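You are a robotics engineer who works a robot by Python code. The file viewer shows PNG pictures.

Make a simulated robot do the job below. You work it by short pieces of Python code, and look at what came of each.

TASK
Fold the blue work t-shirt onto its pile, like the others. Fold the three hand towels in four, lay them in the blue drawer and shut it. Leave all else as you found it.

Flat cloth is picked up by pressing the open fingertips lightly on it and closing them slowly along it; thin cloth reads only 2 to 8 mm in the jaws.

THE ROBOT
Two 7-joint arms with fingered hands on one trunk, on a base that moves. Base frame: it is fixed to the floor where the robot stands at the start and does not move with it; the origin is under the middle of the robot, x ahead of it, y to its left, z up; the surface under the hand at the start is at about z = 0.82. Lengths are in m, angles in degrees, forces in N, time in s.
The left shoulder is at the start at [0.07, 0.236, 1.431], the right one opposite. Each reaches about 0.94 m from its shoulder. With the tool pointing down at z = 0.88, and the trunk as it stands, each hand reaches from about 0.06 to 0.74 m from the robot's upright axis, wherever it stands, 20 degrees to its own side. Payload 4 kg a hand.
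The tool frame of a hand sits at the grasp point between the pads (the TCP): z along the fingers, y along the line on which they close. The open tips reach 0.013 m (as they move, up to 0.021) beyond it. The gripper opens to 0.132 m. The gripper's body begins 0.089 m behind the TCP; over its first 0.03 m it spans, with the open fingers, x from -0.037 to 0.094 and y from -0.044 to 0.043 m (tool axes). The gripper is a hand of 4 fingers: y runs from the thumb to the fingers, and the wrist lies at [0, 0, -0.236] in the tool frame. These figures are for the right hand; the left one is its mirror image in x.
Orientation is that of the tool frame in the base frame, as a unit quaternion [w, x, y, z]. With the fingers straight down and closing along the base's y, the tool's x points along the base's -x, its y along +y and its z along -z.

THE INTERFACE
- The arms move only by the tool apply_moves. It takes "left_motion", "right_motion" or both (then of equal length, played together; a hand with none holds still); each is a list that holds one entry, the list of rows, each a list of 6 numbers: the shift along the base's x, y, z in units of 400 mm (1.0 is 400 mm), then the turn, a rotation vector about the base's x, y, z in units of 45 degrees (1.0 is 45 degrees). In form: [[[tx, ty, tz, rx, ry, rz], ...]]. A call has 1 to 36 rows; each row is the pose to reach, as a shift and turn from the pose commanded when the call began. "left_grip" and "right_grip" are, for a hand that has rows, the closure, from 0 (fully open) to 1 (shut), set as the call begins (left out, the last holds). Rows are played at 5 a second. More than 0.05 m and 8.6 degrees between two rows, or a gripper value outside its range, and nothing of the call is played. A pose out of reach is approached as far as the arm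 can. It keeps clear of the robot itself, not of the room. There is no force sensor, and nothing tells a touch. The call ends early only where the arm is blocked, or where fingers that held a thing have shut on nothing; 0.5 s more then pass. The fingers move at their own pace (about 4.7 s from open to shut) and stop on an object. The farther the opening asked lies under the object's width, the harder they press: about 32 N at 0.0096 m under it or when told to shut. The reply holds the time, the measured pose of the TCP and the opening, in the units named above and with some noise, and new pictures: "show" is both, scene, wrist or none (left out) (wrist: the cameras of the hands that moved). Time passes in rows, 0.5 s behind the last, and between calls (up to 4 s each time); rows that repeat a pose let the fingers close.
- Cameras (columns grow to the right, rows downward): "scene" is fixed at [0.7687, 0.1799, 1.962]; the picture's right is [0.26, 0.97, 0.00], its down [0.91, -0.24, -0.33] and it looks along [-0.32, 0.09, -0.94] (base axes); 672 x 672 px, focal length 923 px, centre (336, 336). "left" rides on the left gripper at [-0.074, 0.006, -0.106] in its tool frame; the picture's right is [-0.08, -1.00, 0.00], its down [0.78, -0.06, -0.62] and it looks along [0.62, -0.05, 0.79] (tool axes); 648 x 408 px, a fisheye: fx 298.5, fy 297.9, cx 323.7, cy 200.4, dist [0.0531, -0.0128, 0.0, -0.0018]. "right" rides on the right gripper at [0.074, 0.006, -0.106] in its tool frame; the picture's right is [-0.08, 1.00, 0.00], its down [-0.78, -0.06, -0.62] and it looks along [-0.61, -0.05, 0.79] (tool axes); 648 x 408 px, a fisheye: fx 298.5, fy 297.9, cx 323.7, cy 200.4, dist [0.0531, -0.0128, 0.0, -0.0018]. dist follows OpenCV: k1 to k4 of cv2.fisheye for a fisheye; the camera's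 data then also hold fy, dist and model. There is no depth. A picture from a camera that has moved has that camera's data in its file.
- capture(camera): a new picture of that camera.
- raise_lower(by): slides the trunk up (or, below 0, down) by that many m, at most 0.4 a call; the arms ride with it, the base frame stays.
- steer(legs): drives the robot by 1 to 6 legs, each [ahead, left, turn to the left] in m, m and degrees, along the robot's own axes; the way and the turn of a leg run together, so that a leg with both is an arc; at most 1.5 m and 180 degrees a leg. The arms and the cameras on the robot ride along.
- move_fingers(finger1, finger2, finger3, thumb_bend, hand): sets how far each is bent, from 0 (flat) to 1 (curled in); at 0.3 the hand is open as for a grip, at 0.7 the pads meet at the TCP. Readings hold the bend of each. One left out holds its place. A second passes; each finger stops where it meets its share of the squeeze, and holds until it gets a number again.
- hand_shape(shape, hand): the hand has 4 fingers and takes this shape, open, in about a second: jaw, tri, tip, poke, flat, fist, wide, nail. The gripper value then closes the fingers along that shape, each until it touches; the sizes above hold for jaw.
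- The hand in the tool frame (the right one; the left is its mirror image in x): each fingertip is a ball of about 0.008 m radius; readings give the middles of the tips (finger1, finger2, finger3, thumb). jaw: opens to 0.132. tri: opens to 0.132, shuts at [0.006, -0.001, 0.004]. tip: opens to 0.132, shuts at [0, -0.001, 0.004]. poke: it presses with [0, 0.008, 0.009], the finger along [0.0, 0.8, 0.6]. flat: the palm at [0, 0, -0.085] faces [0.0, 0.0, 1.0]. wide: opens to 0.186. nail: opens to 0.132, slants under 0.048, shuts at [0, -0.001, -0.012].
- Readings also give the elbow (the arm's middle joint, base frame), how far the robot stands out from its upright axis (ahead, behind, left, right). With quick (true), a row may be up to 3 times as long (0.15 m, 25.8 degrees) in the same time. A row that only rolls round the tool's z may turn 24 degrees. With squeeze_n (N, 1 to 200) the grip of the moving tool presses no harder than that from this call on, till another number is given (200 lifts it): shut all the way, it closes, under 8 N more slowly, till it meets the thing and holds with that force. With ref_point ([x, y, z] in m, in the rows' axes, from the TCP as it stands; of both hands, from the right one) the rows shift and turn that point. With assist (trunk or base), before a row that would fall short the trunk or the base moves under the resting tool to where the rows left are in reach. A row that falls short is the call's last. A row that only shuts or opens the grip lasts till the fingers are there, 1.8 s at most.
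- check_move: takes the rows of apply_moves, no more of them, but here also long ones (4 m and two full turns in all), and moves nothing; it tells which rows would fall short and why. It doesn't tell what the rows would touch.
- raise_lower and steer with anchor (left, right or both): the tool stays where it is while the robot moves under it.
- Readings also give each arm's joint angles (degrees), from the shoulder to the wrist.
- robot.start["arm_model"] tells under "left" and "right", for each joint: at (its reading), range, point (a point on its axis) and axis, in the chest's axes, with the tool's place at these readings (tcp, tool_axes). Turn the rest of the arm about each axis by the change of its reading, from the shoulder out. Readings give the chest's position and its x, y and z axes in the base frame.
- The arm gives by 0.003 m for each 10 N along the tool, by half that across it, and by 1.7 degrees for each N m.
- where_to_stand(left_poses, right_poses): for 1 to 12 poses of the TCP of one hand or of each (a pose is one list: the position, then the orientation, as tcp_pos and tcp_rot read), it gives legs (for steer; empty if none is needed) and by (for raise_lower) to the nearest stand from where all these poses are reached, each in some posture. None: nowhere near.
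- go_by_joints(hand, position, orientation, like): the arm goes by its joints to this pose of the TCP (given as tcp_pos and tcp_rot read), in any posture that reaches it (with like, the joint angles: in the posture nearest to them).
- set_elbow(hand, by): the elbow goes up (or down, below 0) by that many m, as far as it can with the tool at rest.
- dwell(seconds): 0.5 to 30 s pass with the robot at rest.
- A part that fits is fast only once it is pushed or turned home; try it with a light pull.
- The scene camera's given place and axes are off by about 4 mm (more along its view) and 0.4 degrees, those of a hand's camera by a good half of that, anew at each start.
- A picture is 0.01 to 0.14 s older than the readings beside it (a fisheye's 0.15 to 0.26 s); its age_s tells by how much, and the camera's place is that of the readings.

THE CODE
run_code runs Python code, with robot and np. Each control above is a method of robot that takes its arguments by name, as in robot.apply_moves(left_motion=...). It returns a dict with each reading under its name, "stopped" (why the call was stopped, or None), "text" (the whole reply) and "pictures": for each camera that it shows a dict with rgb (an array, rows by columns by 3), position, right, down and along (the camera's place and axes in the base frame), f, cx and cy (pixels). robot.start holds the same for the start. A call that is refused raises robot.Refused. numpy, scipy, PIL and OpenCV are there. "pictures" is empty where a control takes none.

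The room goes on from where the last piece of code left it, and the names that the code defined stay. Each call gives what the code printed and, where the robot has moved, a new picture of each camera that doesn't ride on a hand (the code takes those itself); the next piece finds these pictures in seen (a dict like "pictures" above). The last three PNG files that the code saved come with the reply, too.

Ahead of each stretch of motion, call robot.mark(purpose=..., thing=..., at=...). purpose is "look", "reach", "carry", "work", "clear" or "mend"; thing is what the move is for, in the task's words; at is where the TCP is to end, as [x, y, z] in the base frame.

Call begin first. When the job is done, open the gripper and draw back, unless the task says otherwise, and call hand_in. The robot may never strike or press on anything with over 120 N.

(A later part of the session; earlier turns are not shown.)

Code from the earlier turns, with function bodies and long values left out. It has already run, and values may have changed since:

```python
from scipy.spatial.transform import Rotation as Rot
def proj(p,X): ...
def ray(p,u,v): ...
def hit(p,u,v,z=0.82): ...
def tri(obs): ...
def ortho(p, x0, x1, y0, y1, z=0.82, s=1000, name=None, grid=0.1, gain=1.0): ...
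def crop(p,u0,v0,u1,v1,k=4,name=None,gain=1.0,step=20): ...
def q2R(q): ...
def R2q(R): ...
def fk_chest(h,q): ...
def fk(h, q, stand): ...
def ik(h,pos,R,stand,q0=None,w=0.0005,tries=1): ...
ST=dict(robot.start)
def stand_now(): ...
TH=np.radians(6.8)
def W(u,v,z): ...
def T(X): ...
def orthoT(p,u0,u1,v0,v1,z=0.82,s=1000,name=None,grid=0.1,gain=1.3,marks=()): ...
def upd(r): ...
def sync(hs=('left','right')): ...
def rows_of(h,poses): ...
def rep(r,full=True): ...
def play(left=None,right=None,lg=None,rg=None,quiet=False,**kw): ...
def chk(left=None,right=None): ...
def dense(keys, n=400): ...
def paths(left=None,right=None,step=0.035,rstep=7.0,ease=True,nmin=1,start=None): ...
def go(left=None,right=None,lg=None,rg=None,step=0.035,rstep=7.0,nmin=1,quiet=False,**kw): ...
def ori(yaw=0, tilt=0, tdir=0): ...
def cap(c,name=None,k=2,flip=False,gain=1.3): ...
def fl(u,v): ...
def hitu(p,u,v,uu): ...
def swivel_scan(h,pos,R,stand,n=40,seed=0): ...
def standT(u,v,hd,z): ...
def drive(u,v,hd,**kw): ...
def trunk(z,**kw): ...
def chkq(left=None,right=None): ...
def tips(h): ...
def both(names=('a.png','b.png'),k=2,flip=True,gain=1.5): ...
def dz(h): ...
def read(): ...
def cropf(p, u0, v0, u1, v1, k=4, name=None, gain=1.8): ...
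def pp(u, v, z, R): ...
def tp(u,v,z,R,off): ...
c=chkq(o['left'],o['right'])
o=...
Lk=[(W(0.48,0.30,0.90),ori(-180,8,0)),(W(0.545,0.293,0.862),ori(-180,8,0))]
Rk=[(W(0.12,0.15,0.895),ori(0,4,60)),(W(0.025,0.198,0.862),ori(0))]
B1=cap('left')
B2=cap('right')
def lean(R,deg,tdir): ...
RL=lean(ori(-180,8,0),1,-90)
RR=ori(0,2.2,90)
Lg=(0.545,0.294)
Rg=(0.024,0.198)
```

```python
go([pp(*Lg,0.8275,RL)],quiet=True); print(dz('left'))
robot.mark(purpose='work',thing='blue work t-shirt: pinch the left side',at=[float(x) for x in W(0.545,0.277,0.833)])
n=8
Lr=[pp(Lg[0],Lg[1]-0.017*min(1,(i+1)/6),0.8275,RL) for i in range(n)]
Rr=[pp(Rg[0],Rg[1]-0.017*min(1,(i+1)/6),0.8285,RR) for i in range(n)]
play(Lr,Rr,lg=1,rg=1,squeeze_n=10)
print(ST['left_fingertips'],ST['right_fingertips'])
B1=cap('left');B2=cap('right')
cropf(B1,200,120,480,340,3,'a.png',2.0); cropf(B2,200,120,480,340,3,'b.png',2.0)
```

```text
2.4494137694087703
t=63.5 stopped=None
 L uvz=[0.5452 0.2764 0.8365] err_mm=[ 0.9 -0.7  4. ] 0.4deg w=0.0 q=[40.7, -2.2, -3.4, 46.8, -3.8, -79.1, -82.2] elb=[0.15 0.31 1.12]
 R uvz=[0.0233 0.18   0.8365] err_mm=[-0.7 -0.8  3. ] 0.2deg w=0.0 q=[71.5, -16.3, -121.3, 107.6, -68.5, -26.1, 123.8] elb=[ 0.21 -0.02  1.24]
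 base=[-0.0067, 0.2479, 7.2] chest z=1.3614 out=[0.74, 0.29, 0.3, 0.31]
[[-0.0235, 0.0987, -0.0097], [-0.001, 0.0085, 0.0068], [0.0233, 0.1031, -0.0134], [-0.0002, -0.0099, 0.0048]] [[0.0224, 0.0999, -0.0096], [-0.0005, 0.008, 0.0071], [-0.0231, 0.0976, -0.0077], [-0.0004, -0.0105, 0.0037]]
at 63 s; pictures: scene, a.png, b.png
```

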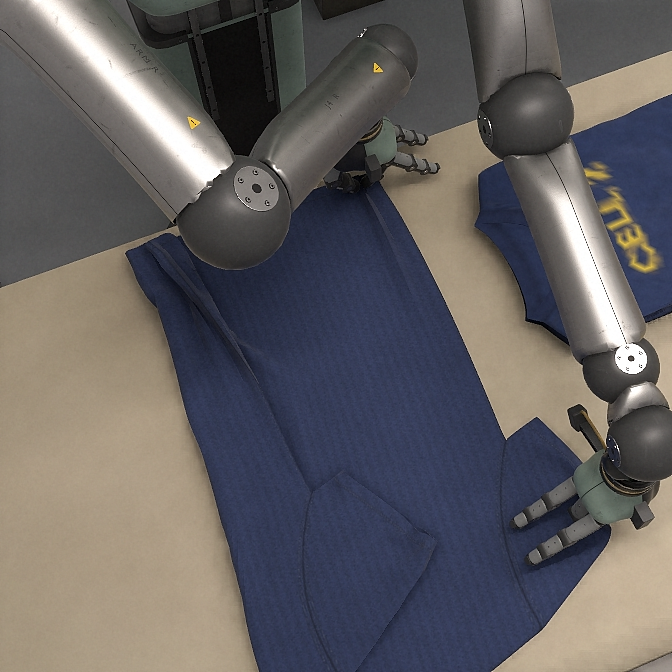

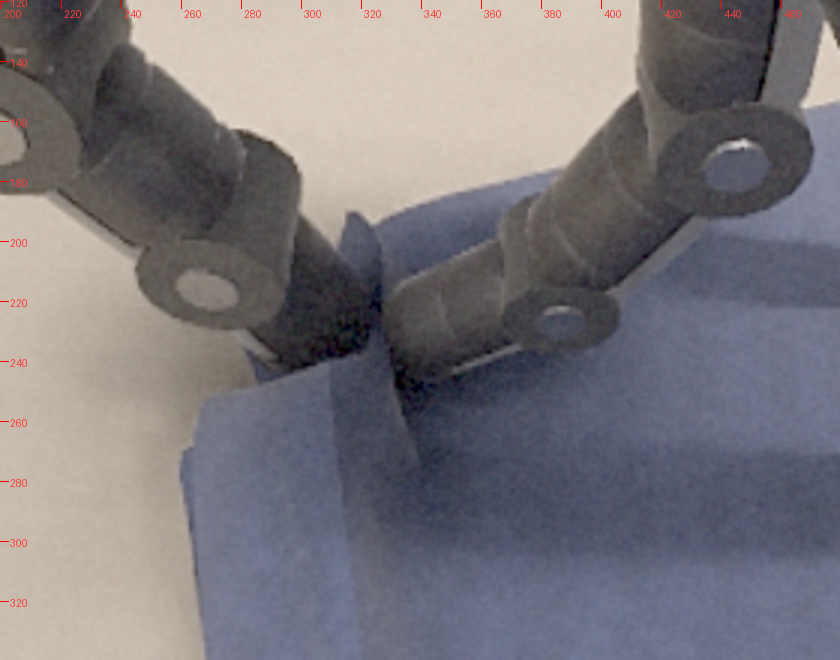

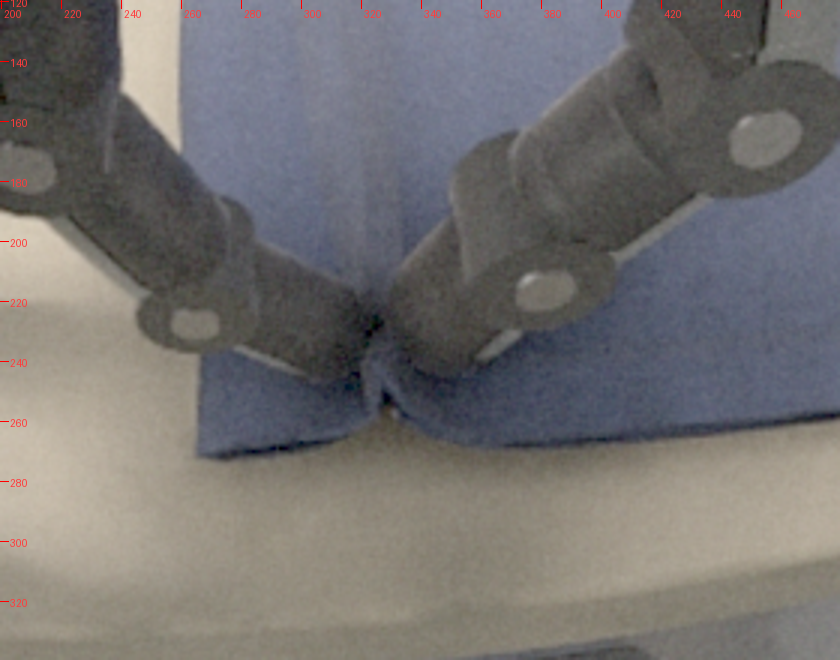

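```python
robot.mark(purpose='work',thing='blue work t-shirt: fold the left side in',at=[float(x) for x in W(0.53,-0.04,0.87)])
go([pp(0.545,0.268,0.845,RL),pp(0.544,0.245,0.868,ori(-180,10,0))],[pp(0.024,0.177,0.842,RR),pp(0.024,0.166,0.855,ori(0,8,90))],step=0.012)
print(ST['left_fingertips'],ST['right_fingertips'])
B1=cap('left');B2=cap('right')
cropf(B1,200,120,480,340,3,'a.png',2.0); cropf(B2,200,120,480,340,3,'b.png',2.0)
```

```text
t=65.3 stopped=None
 L uvz=[0.5435 0.2435 0.8735] err_mm=[ 0.3 -1.5  0.6] 0.3deg w=0.0 q=[38.5, -3.8, -7.2, 56.2, -2.7, -84.9, -79.3] elb=[0.14 0.3  1.11]
 R uvz=[0.0242 0.1641 0.8598] err_mm=[ 0.2 -1.2 -0.2] 0.1deg w=0.0 q=[73.8, -9.5, -120.0, 117.5, -65.5, -31.2, 123.8] elb=[ 0.22 -0.06  1.25]
 base=[-0.0067, 0.2479, 7.2] chest z=1.3613 out=[0.74, 0.29, 0.3, 0.3]
[[-0.0224, 0.0788, 0.0031], [-0.0001, 0.0085, 0.0052], [0.0234, 0.0765, 0.0028], [-0.0001, -0.0102, 0.0045]] [[0.0226, 0.0829, 0.0009], [0.0006, 0.0069, 0.006], [-0.0224, 0.0841, 0.0023], [-0.0003, -0.0102, 0.0035]]
at 65 s; pictures: scene, a.png, b.png
```

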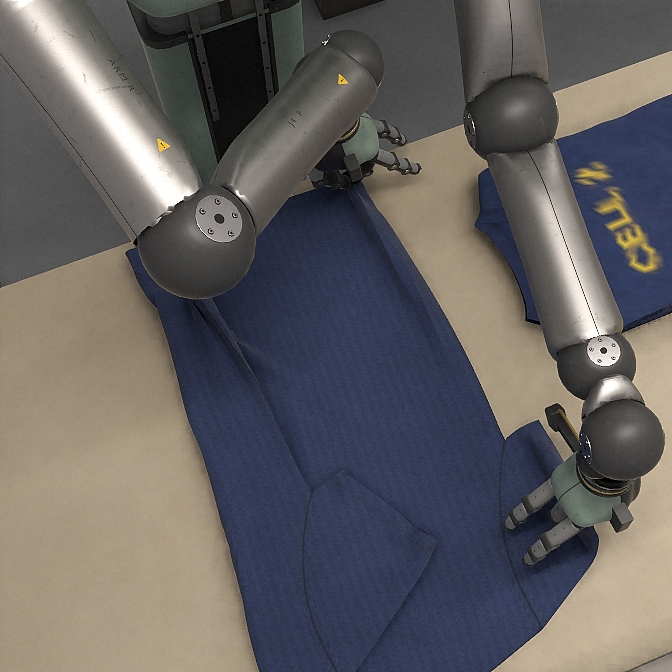

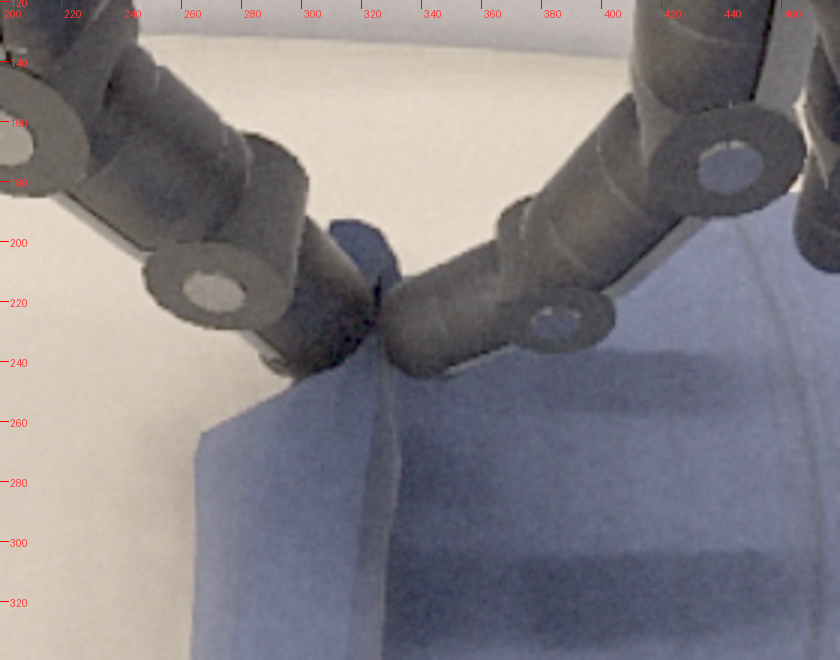

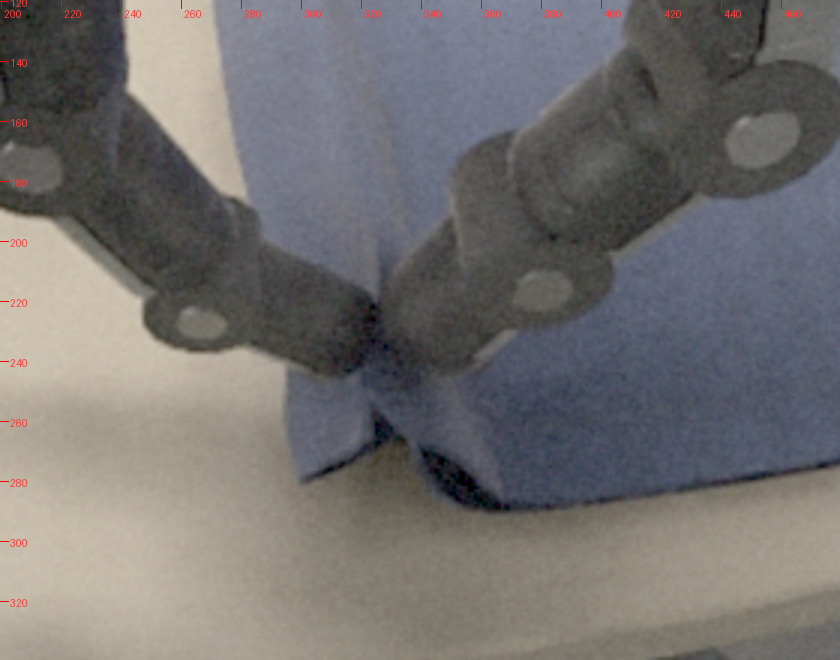

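```python
Lk=[pp(0.543,0.18,0.935,ori(-180,16,0)),pp(0.540,0.105,0.99,ori(-180,24,-5)),pp(0.537,0.045,0.952,ori(-180,30,-8)),pp(0.534,-0.02,0.90,ori(-180,35,-10)),pp(0.532,-0.066,0.863,ori(-180,38,-12))]
Rk=[pp(0.024,0.146,0.873,ori(0,16,90)),pp(0.024,0.122,0.884,ori(0,24,90)),pp(0.023,0.102,0.876,ori(0,31,90)),pp(0.022,0.084,0.862,ori(0,37,90)),pp(0.021,0.072,0.852,ori(0,40,90))]
o=paths(Lk,Rk,step=0.022); c=chkq(o['left'],o['right']); print(len(o['left']),c)
if 'every' in c:
    go(Lk,Rk,step=0.022)
    print(ST['left_fingertips'],ST['right_fingertips'])
    B1,B2=both()
    orthoT(cap('scene'),-0.1,0.8,-0.5,0.5,name='c.png',s=1200)
```

```text
20 every row is in reach
t=75.4 stopped=None
 L uvz=[ 0.5292 -0.0661  0.8669] err_mm=[ 0.2 -0.8 -0. ] 0.4deg w=0.0 q=[42.8, -12.7, -57.0, 46.8, -2.5, -54.2, -27.8] elb=[0.14 0.22 1.13]
 R uvz=[0.0207 0.0683 0.8559] err_mm=[-0.3 -0.5  0.1] 0.5deg w=0.0 q=[53.0, 49.7, -125.3, 131.1, -3.4, -29.7, 34.1] elb=[ 0.09 -0.4   1.2 ]
 base=[-0.0067, 0.2479, 7.2] chest z=1.3606 out=[0.73, 0.29, 0.3, 0.56]
[[-0.0226, 0.0779, 0.0034], [-0.0001, 0.0085, 0.0052], [0.0233, 0.0778, 0.0023], [-0.0002, -0.0092, 0.0043]] [[0.0234, 0.0785, 0.0043], [0.0006, 0.0069, 0.006], [-0.0224, 0.0841, 0.0023], [-0.0003, -0.0102, 0.0035]]
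at 76 s; pictures: scene, a.png, b.png, c.png
```

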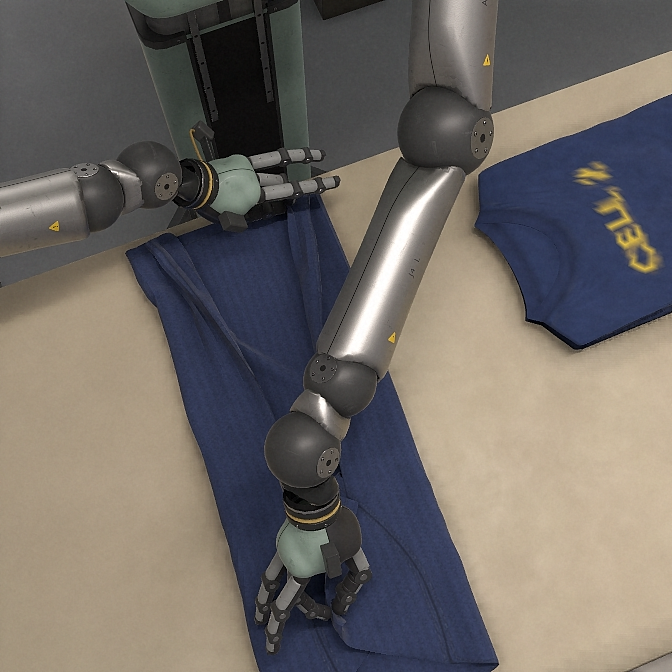

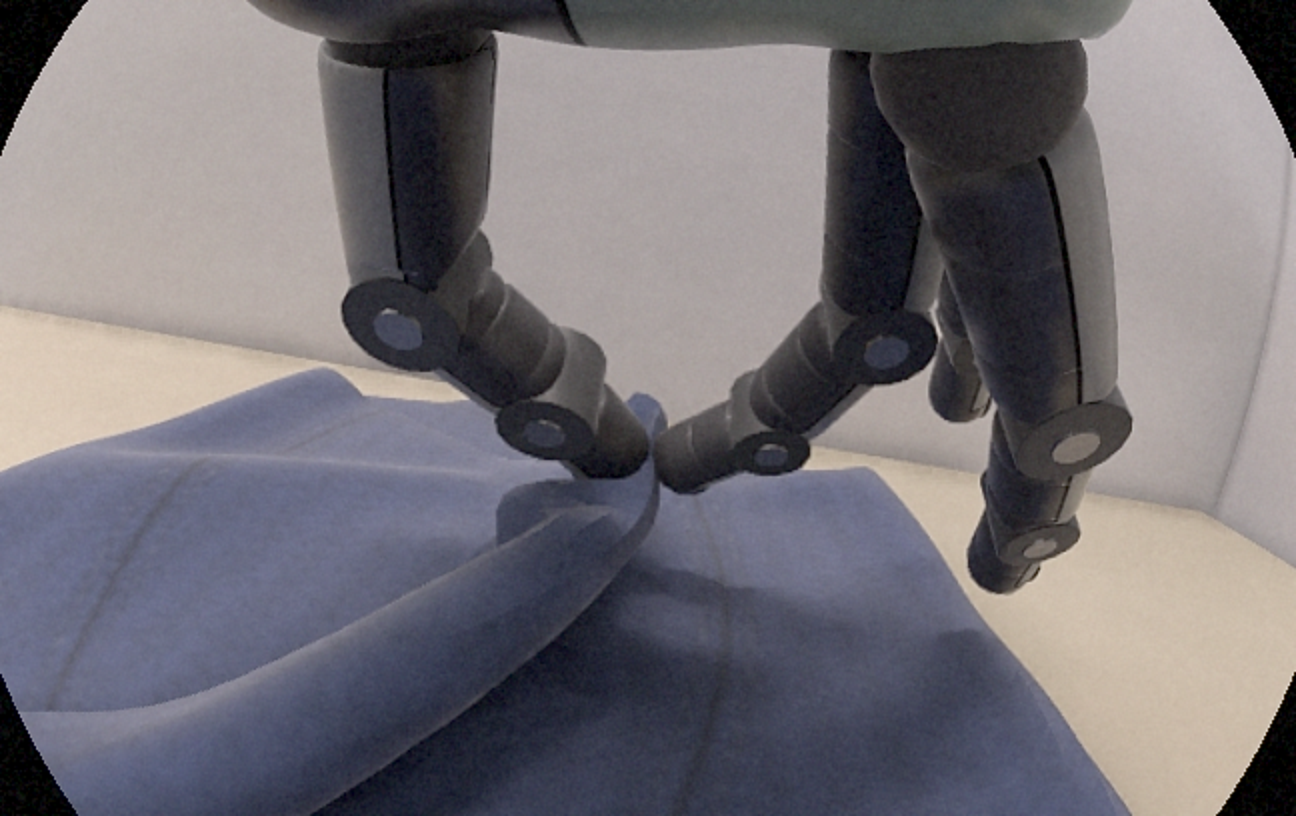

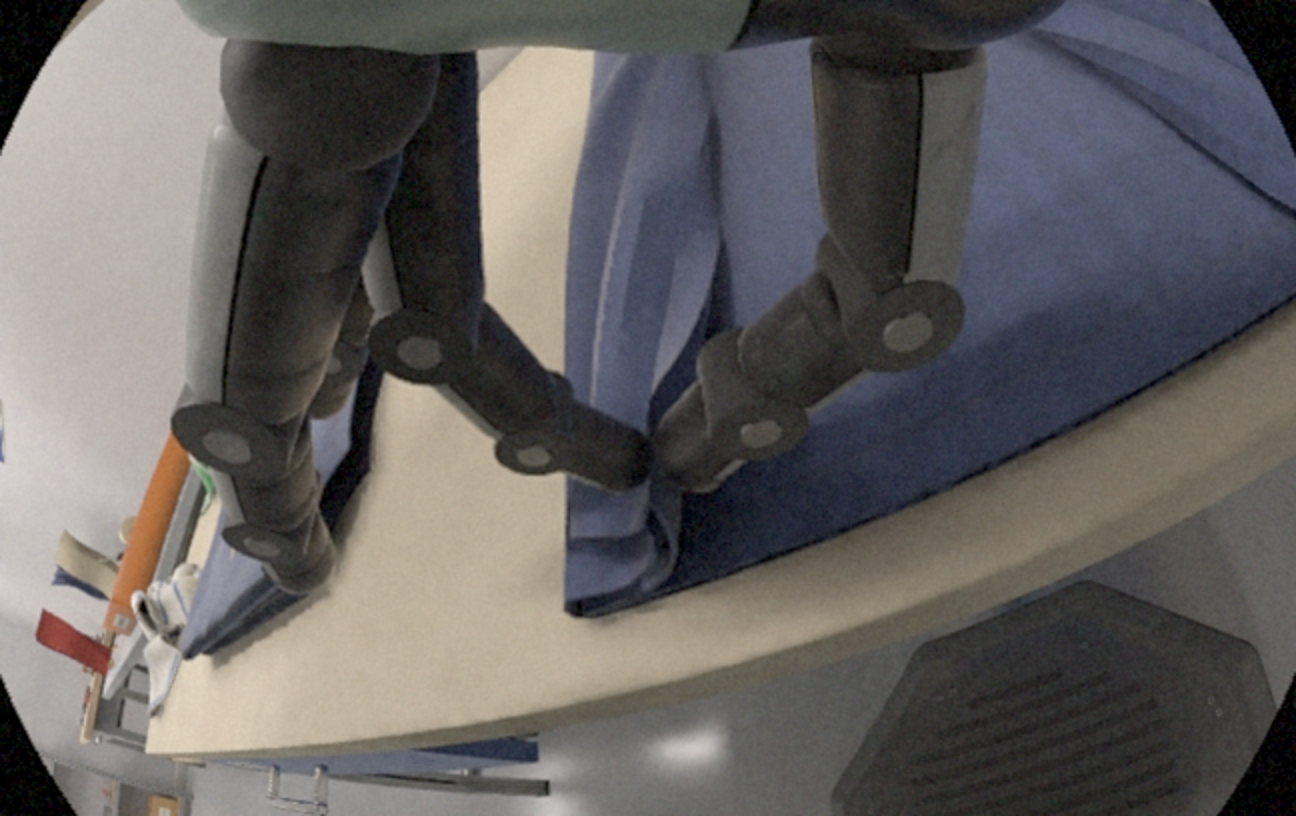

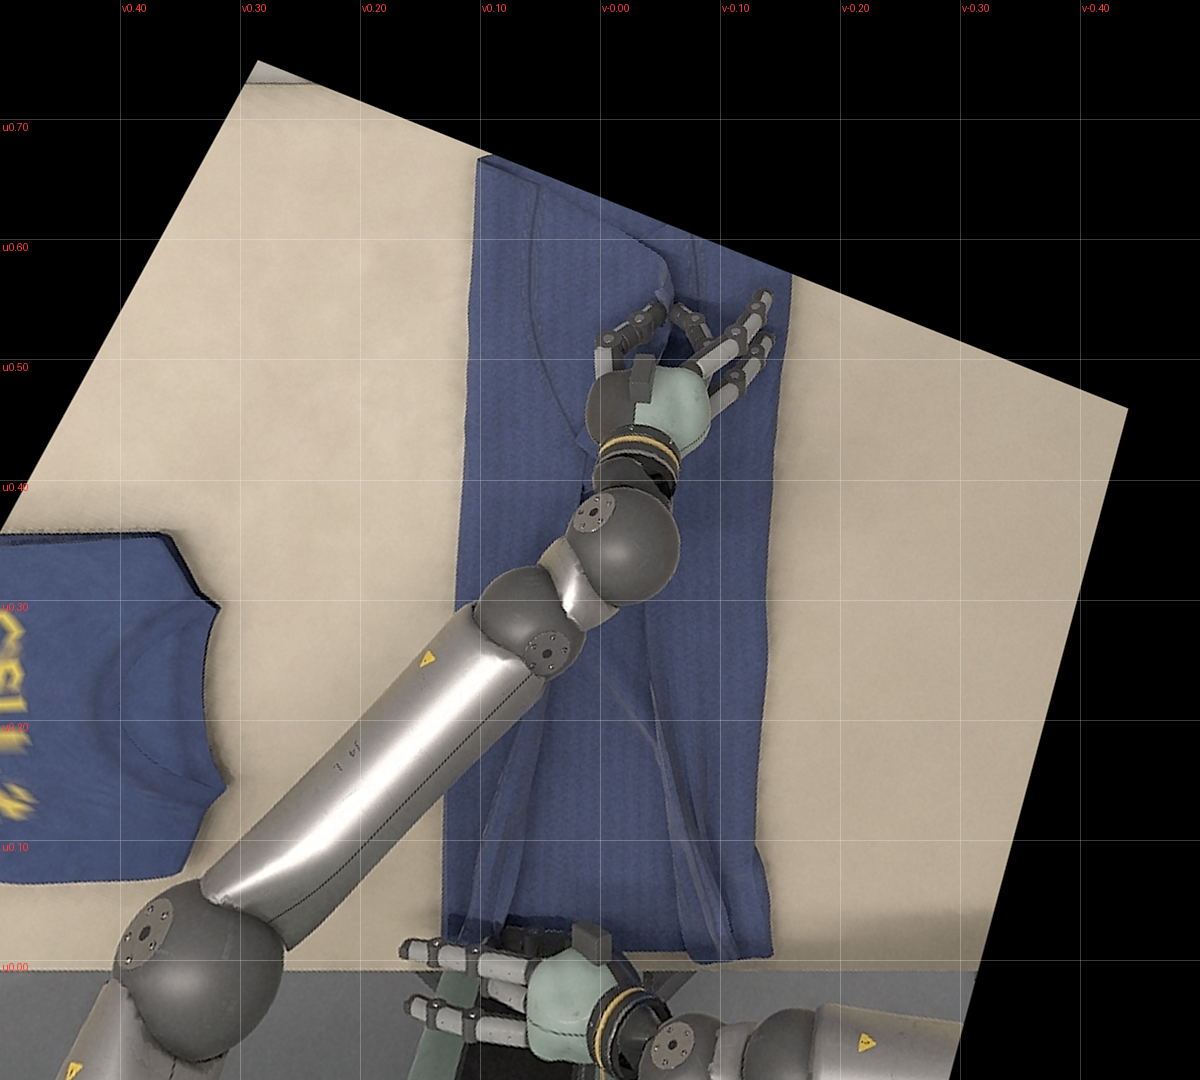

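```python
robot.mark(purpose='clear',thing='blue work t-shirt',at=[float(x) for x in W(0.53,-0.08,0.90)])
RL=ori(-180,38,-12); RR=ori(0,40,90)
Lr=[pp(0.532,-0.066-0.003*i,0.863+0.001*i,RL) for i in range(1,7)]
Rr=[pp(0.021,0.072-0.002*i,0.852+0.0015*i,RR) for i in range(1,7)]
play(Lr,Rr,lg=0.75,rg=0.75,quiet=True)
go([pp(0.53,-0.085,0.905,RL)],[pp(0.03,0.065,0.895,ori(0,28,90))],step=0.015)
B1,B2=both()
orthoT(cap('scene'),-0.1,0.8,-0.5,0.5,name='c.png',s=1200)
```

```text
t=78.6 stopped=None
 L uvz=[ 0.5267 -0.0858  0.9091] err_mm=[-0.3 -1.4  0.2] 0.2deg w=0.0327 q=[44.1, -13.7, -55.8, 51.4, -3.6, -60.4, -27.8] elb=[0.15 0.22 1.14]
 R uvz=[0.03   0.0622 0.8995] err_mm=[-0.  -0.5  0.1] 0.4deg w=0.0337 q=[63.2, 41.4, -118.3, 140.3, -33.6, -44.3, 67.4] elb=[ 0.15 -0.36  1.22]
 base=[-0.0067, 0.2479, 7.2] chest z=1.3599 out=[0.71, 0.29, 0.3, 0.52]
at 79 s; pictures: scene, a.png, b.png, c.png
```

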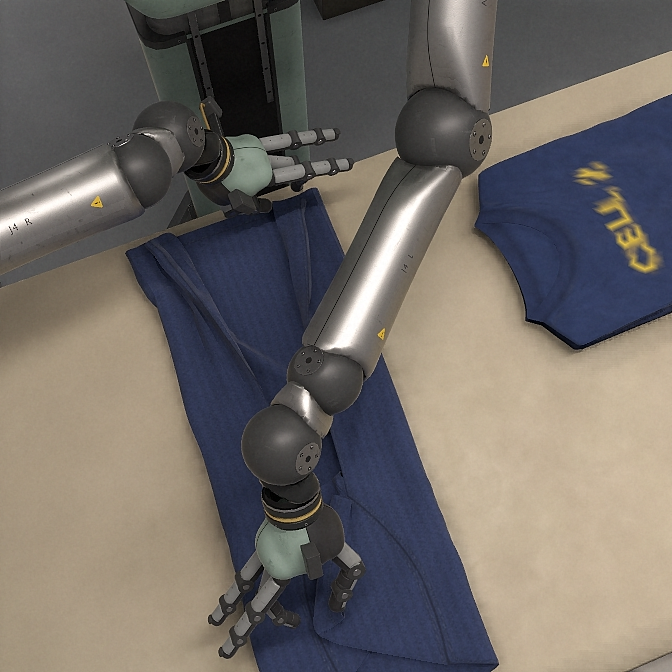

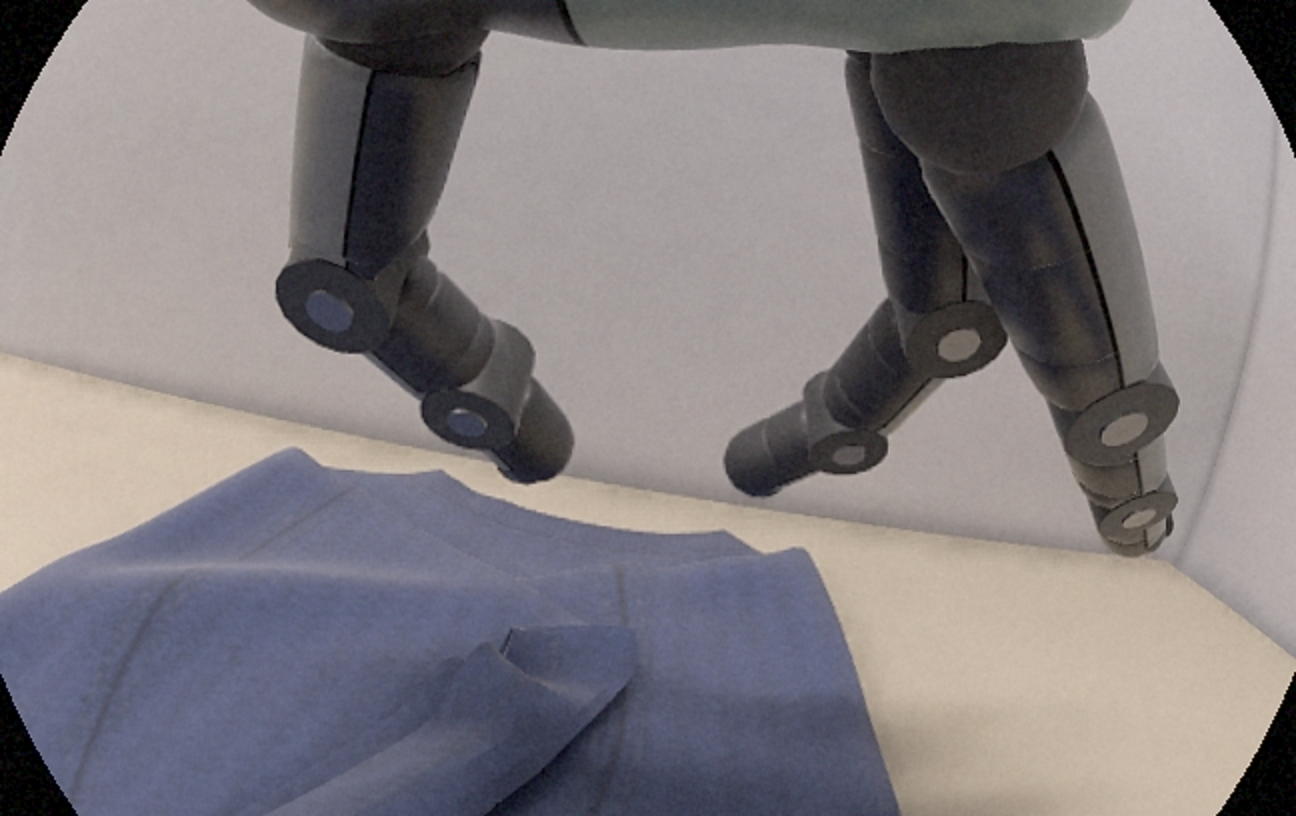

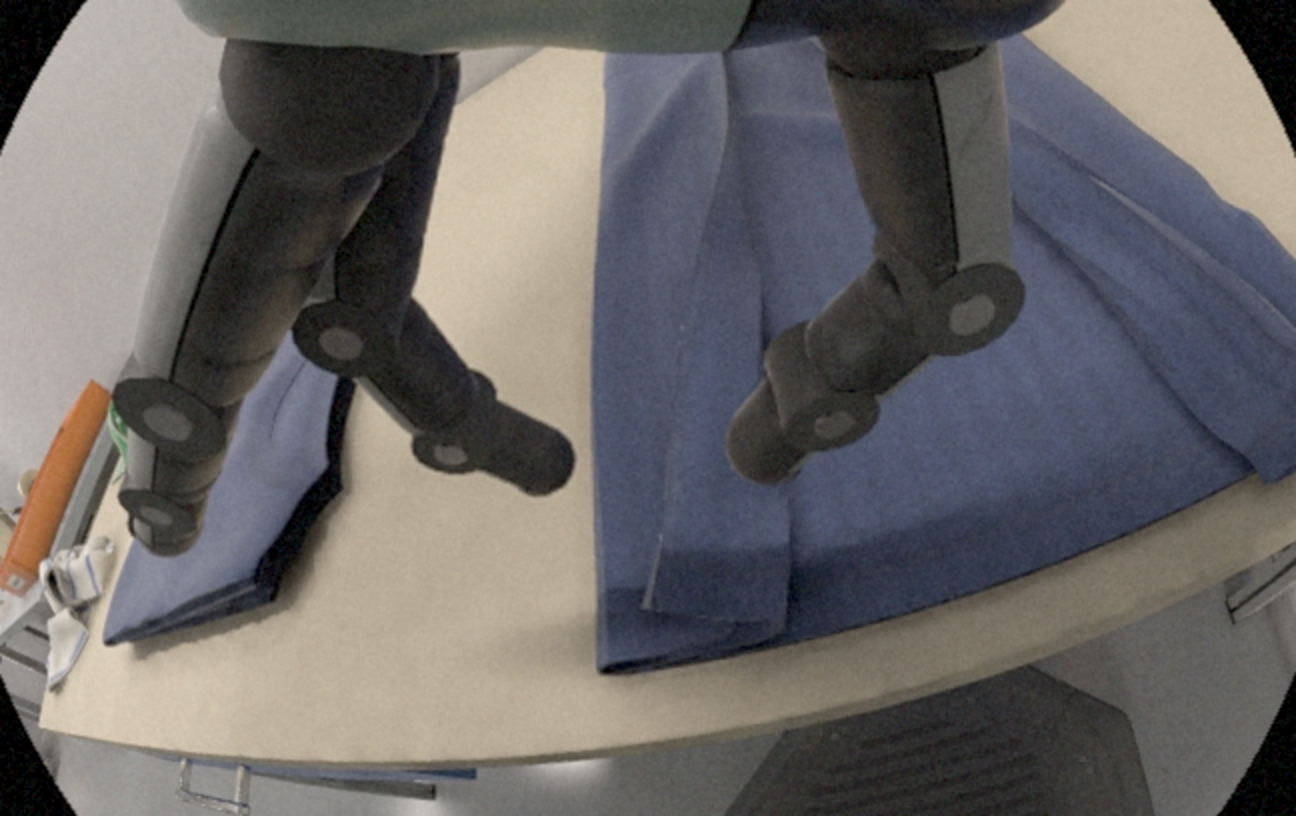

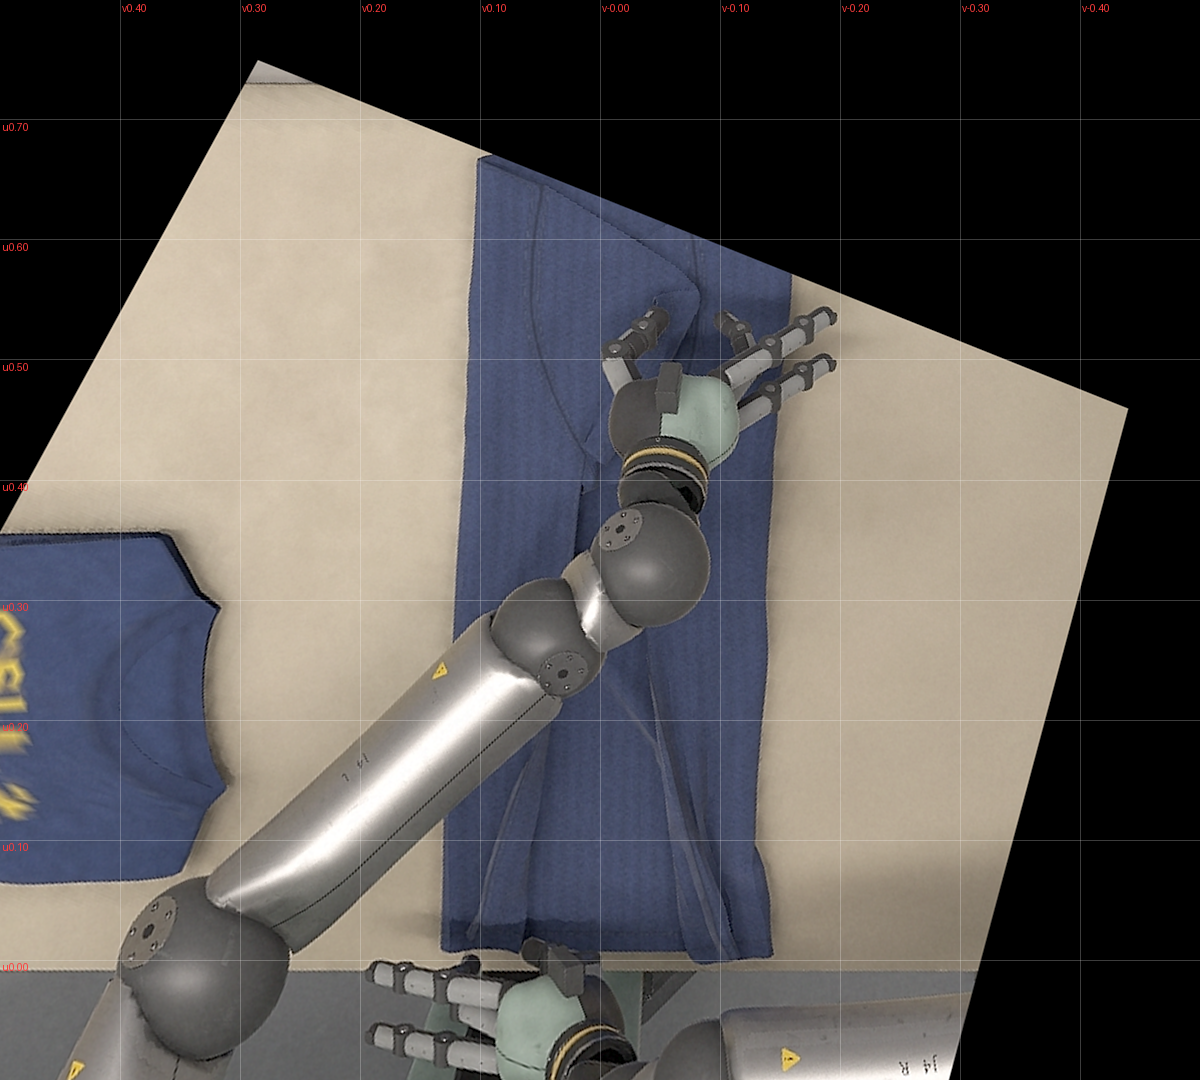

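```python
orthoT(B1,0.45,0.78,-0.3,0.2,s=2500,z=0.828,name='a.png',grid=0.05,gain=1.6)
print([T(hit(B1,*fl(*a),0.83)).round(3) for a in [(298,449),(803,548),(443,470),(724,531),(600,528)]])
Lk=[(W(0.53,-0.02,0.935),ori(-120,32,-15)),(W(0.55,0.04,0.94),ori(-65,30,-18)),(W(0.565,0.06,0.93),ori(-20,30,-20))]
Rk=[(W(0.18,-0.06,0.93),ori(-45,25,60)),(W(0.38,-0.15,0.94),ori(-105,28,30)),(W(0.55,-0.145,0.93),ori(-160,30,20))]
o=paths(Lk,Rk,step=0.04,rstep=8); print(len(o['left']),chkq(o['left'],o['right']))
```

```text
[array([0.663, 0.085, 0.83 ]), array([ 0.654, -0.172,  0.83 ]), array([0.674, 0.008, 0.83 ]), array([ 0.661, -0.134,  0.83 ]), array([ 0.643, -0.076,  0.83 ])]
23 every row is in reach
at 79 s; pictures: scene, a.png
```

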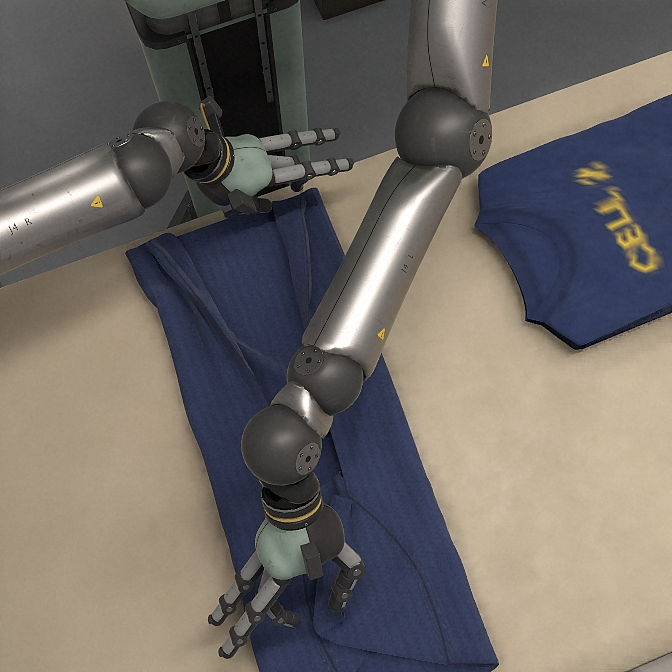

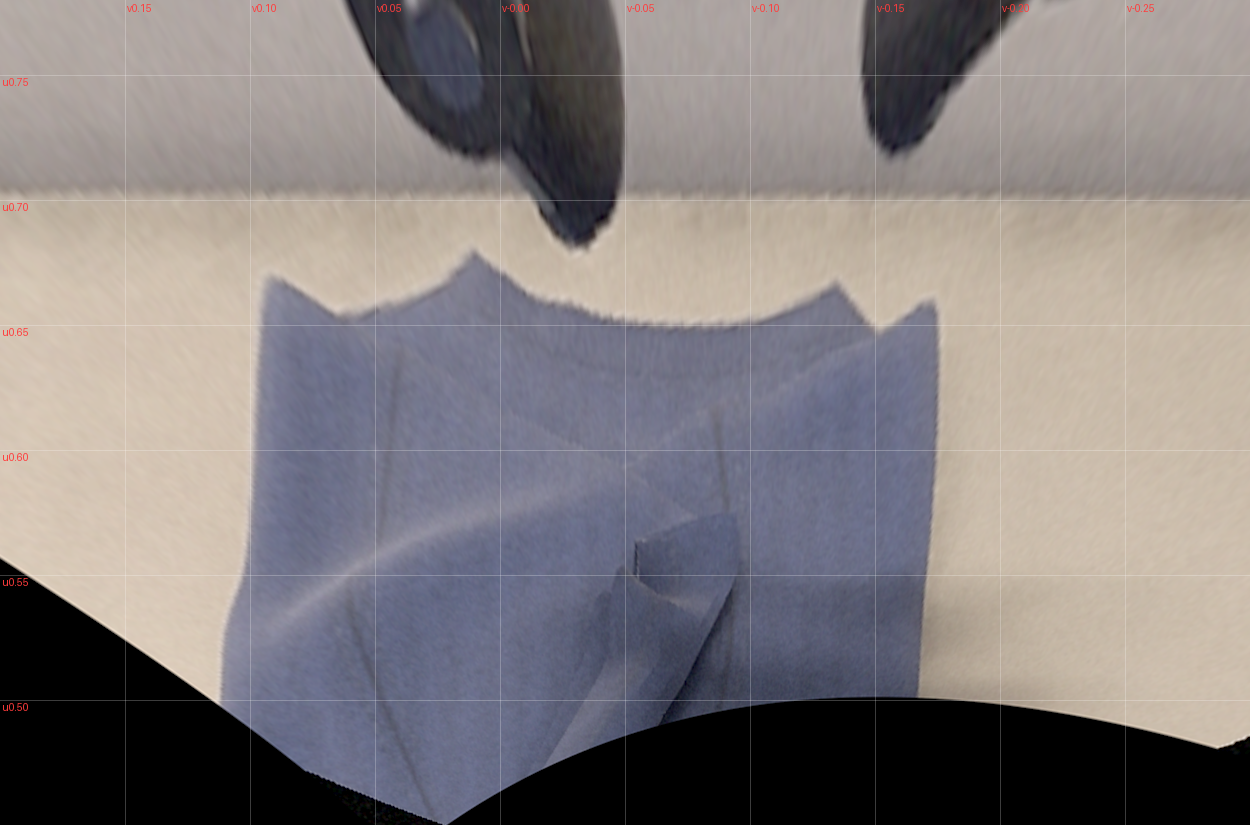

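```python
robot.mark(purpose='reach',thing='blue work t-shirt, both shoulders',at=[float(x) for x in W(0.628,0.052,0.835)])
Lk=[(W(0.53,-0.02,0.935),ori(-120,32,-15)),(W(0.55,0.04,0.94),ori(-65,30,-18)),(W(0.56,0.056,0.925),ori(-20,30,-20))]
Rk=[(W(0.18,-0.06,0.93),ori(-45,25,60)),(W(0.38,-0.15,0.94),ori(-105,28,30)),(W(0.55,-0.138,0.925),ori(-160,30,20))]
go(Lk,Rk,lg=0.66,rg=0.66,step=0.04,rstep=8)
if not ST['stopped']:
    drive(-0.11,0.088,0)
    trunk(1.315)
    B1,B2=both()
```

```text
t=84.3 stopped=None
 L uvz=[0.5597 0.0545 0.9261] err_mm=[-0.3 -1.5  1.1] 0.1deg w=0.0442 q=[33.3, -14.1, -18.8, 64.9, 6.9, -70.3, 85.7] elb=[0.11 0.23 1.1 ]
 R uvz=[ 0.5497 -0.1385  0.9247] err_mm=[-0.3 -0.5 -0.3] 0.5deg w=0.0446 q=[55.9, 37.6, -60.4, 73.9, -55.2, -28.0, 173.0] elb=[ 0.16 -0.34  1.21]
 base=[-0.0067, 0.2479, 7.2] chest z=1.361 out=[0.79, 0.29, 0.3, 0.51]
t=86.8 stopped=None
 L uvz=[0.6205 0.0505 0.9254] err_mm=[0. 0. 0.] 0.0deg w=0.0442 q=[34.6, -10.6, -21.4, 64.9, -5.0, -70.4, 99.4] elb=[0.18 0.25 1.1 ]
 R uvz=[ 0.6096 -0.1426  0.9245] err_mm=[0. 0. 0.] 0.0deg w=0.0446 q=[55.8, 37.7, -60.3, 74.0, -54.9, -28.1, 173.0] elb=[ 0.21 -0.34  1.21]
 base=[0.0614, 0.2542, 6.6] chest z=1.3607 out=[0.79, 0.29, 0.3, 0.51]
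 leg [ 0.061  0.    -0.4  ] stand uv [-0.102  0.086  0.   ] -0.2
t=88.0 stopped=None
 L uvz=[0.6194 0.0506 0.8802] err_mm=[0. 0. 0.] 0.0deg w=0.0442 q=[34.6, -10.6, -21.4, 64.9, -5.0, -70.3, 99.4] elb=[0.18 0.25 1.05]
 R uvz=[ 0.6087 -0.1425  0.8797] err_mm=[0. 0. 0.] 0.0deg w=0.0446 q=[55.8, 37.6, -60.3, 73.9, -55.0, -28.1, 172.9] elb=[ 0.21 -0.34  1.16]
 base=[0.0611, 0.2541, 6.6] chest z=1.3153 out=[0.79, 0.29, 0.3, 0.51]
at 88 s; pictures: scene, a.png, b.png
```

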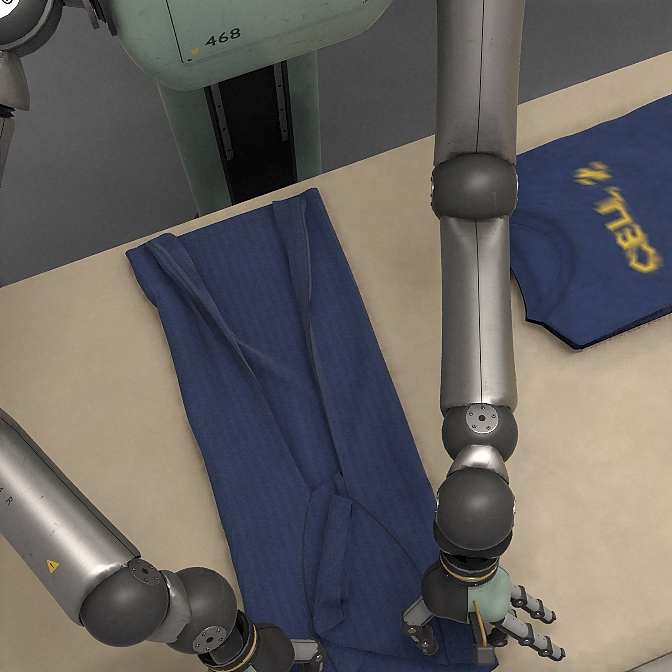

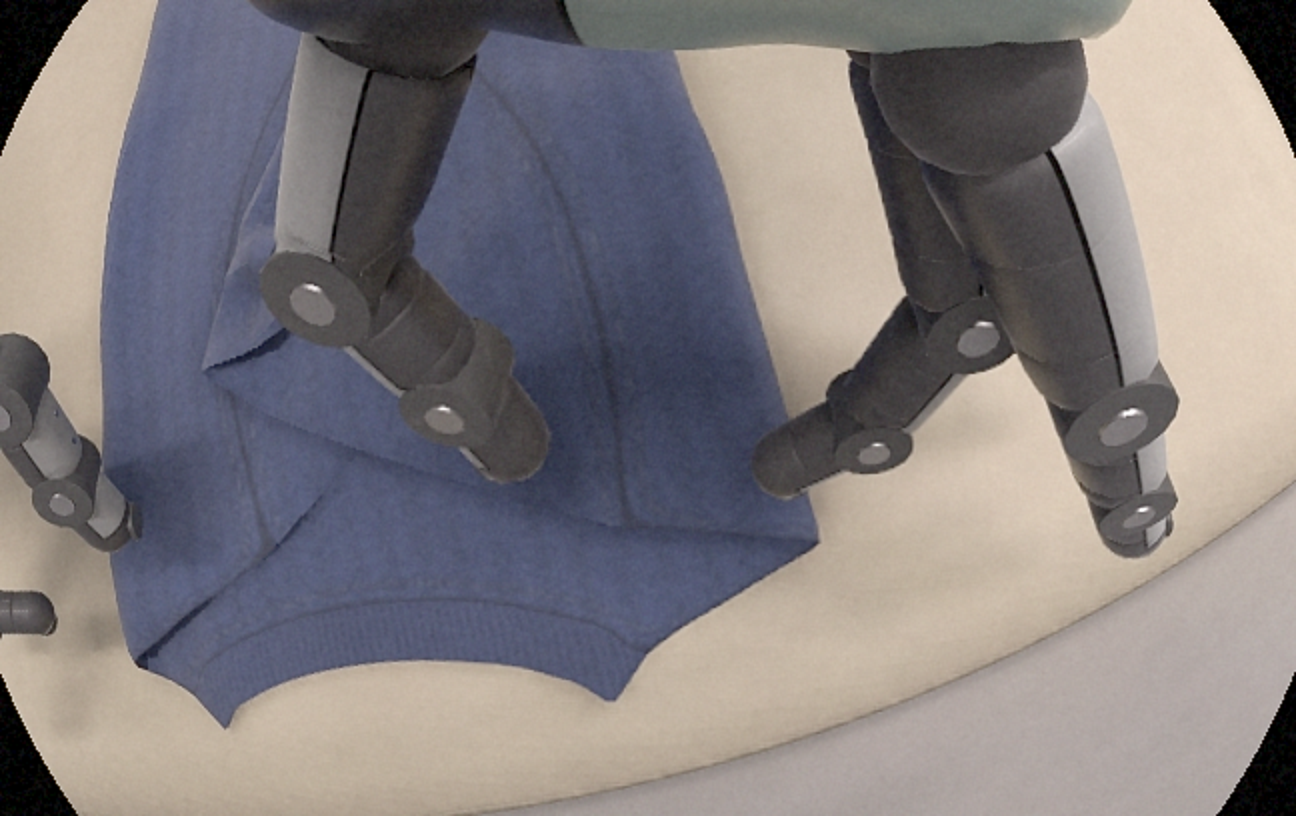

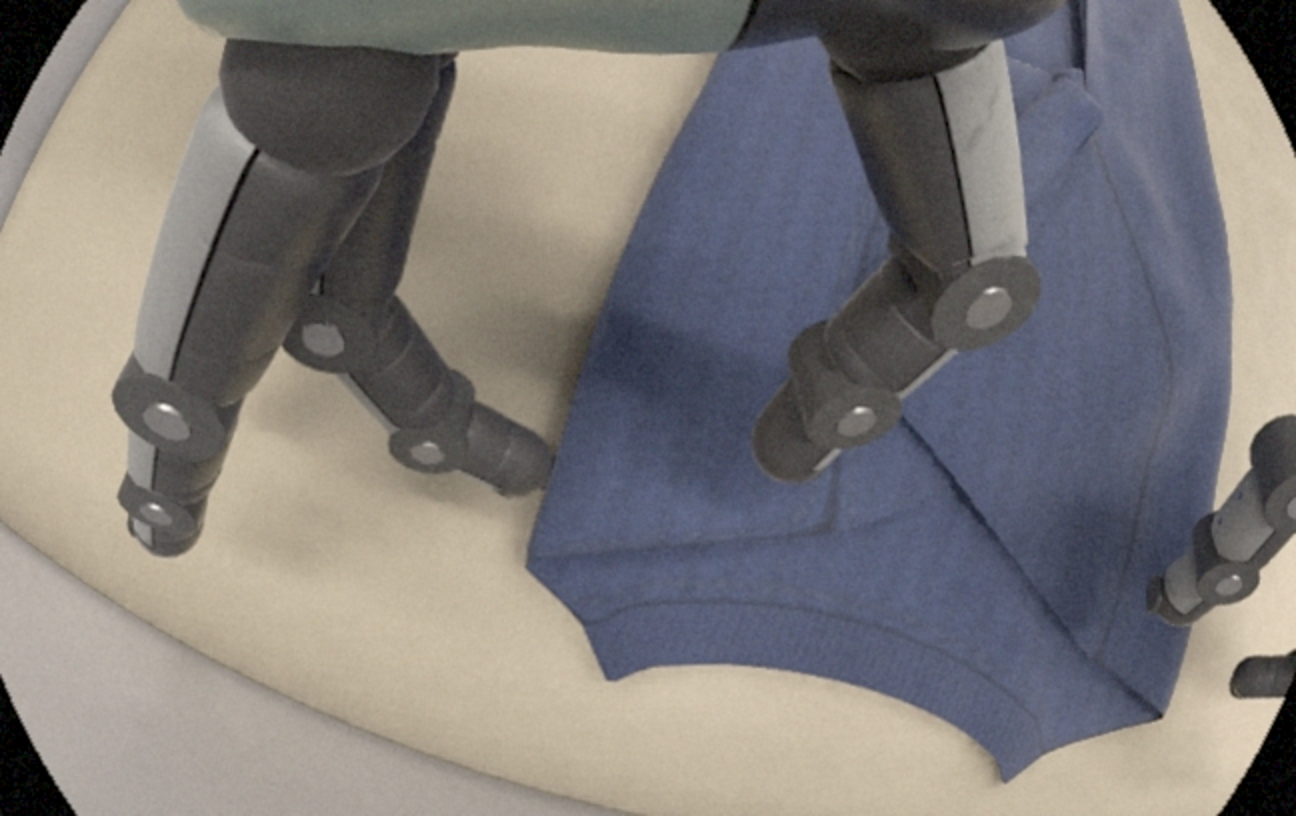

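```python
orthoT(B1,0.5,0.75,-0.25,0.2,s=2500,z=0.827,name='a.png',grid=0.05,gain=1.6,marks=tips('left')[[1,3]])
orthoT(B2,0.5,0.75,-0.25,0.2,s=2500,z=0.827,name='b.png',grid=0.05,gain=1.6,marks=tips('right')[[1,3]])
print(ST['left_fingertips'],ST['right_fingertips'])
for a,b in [((818,542),(1163,717)),((137,663),(528,566)),((612,701),(1005,782)),((226,727),(610,681))]:
    X,e=tri([(B1,*fl(*a)),(B2,*fl(*b))]); print(T(X).round(4),e)
Lk=[pp(0.632,0.05,0.83,ori(-20,30,-20)),pp(0.55,0.04,0.91,ori(-20,38,-20)),pp(0.44,0.045,1.02,ori(-20,48,-20)),pp(0.34,0.05,1.10,ori(-20,55,-20))]
Rk=[pp(0.62,-0.137,0.83,ori(-160,30,20)),pp(0.54,-0.12,0.91,ori(-160,38,20)),pp(0.43,-0.115,1.02,ori(-160,48,20)),pp(0.335,-0.11,1.10,ori(-160,55,20))]
o=paths(Lk,Rk,step=0.03,rstep=8); print(len(o['left']),chkq(o['left'],o['right']))
```

```text
[[-0.0235, 0.1026, -0.0119], [-0.0004, 0.0301, 0.0047], [0.0225, 0.1015, -0.0121], [0.0003, -0.0319, 0.0038]] [[0.0224, 0.1034, -0.0123], [-0.0002, 0.0302, 0.0055], [-0.0227, 0.102, -0.0134], [-0.0002, -0.0319, 0.0036]]
[0.6574 0.0903 0.8323] [array([0.2, 0.7]), array([ 0.1, -0.5])]
[ 0.6452 -0.1658  0.8363] [array([-0.3, -3.2]), array([-1.6,  4.1])]
[0.6883 0.0167 0.8266] [array([-0.1, -0.4]), array([-0.1,  0.4])]
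[ 0.675  -0.1336  0.8275] [array([-0.2, -2. ]), array([-0.8,  2.4])]
16 right hand would fall short: row 10, 11, 12, 13, 14, 15, 16 (row 10: joint 5, 7 at its end (1 is at the shoulder); short by 0.011 m and 0.0 degrees; the last pose is in reach with the trunk moved by -0.3 m; with assist the robot looks for a place from which the rows are in reach)
at 88 s; pictures: scene, a.png, b.png
```

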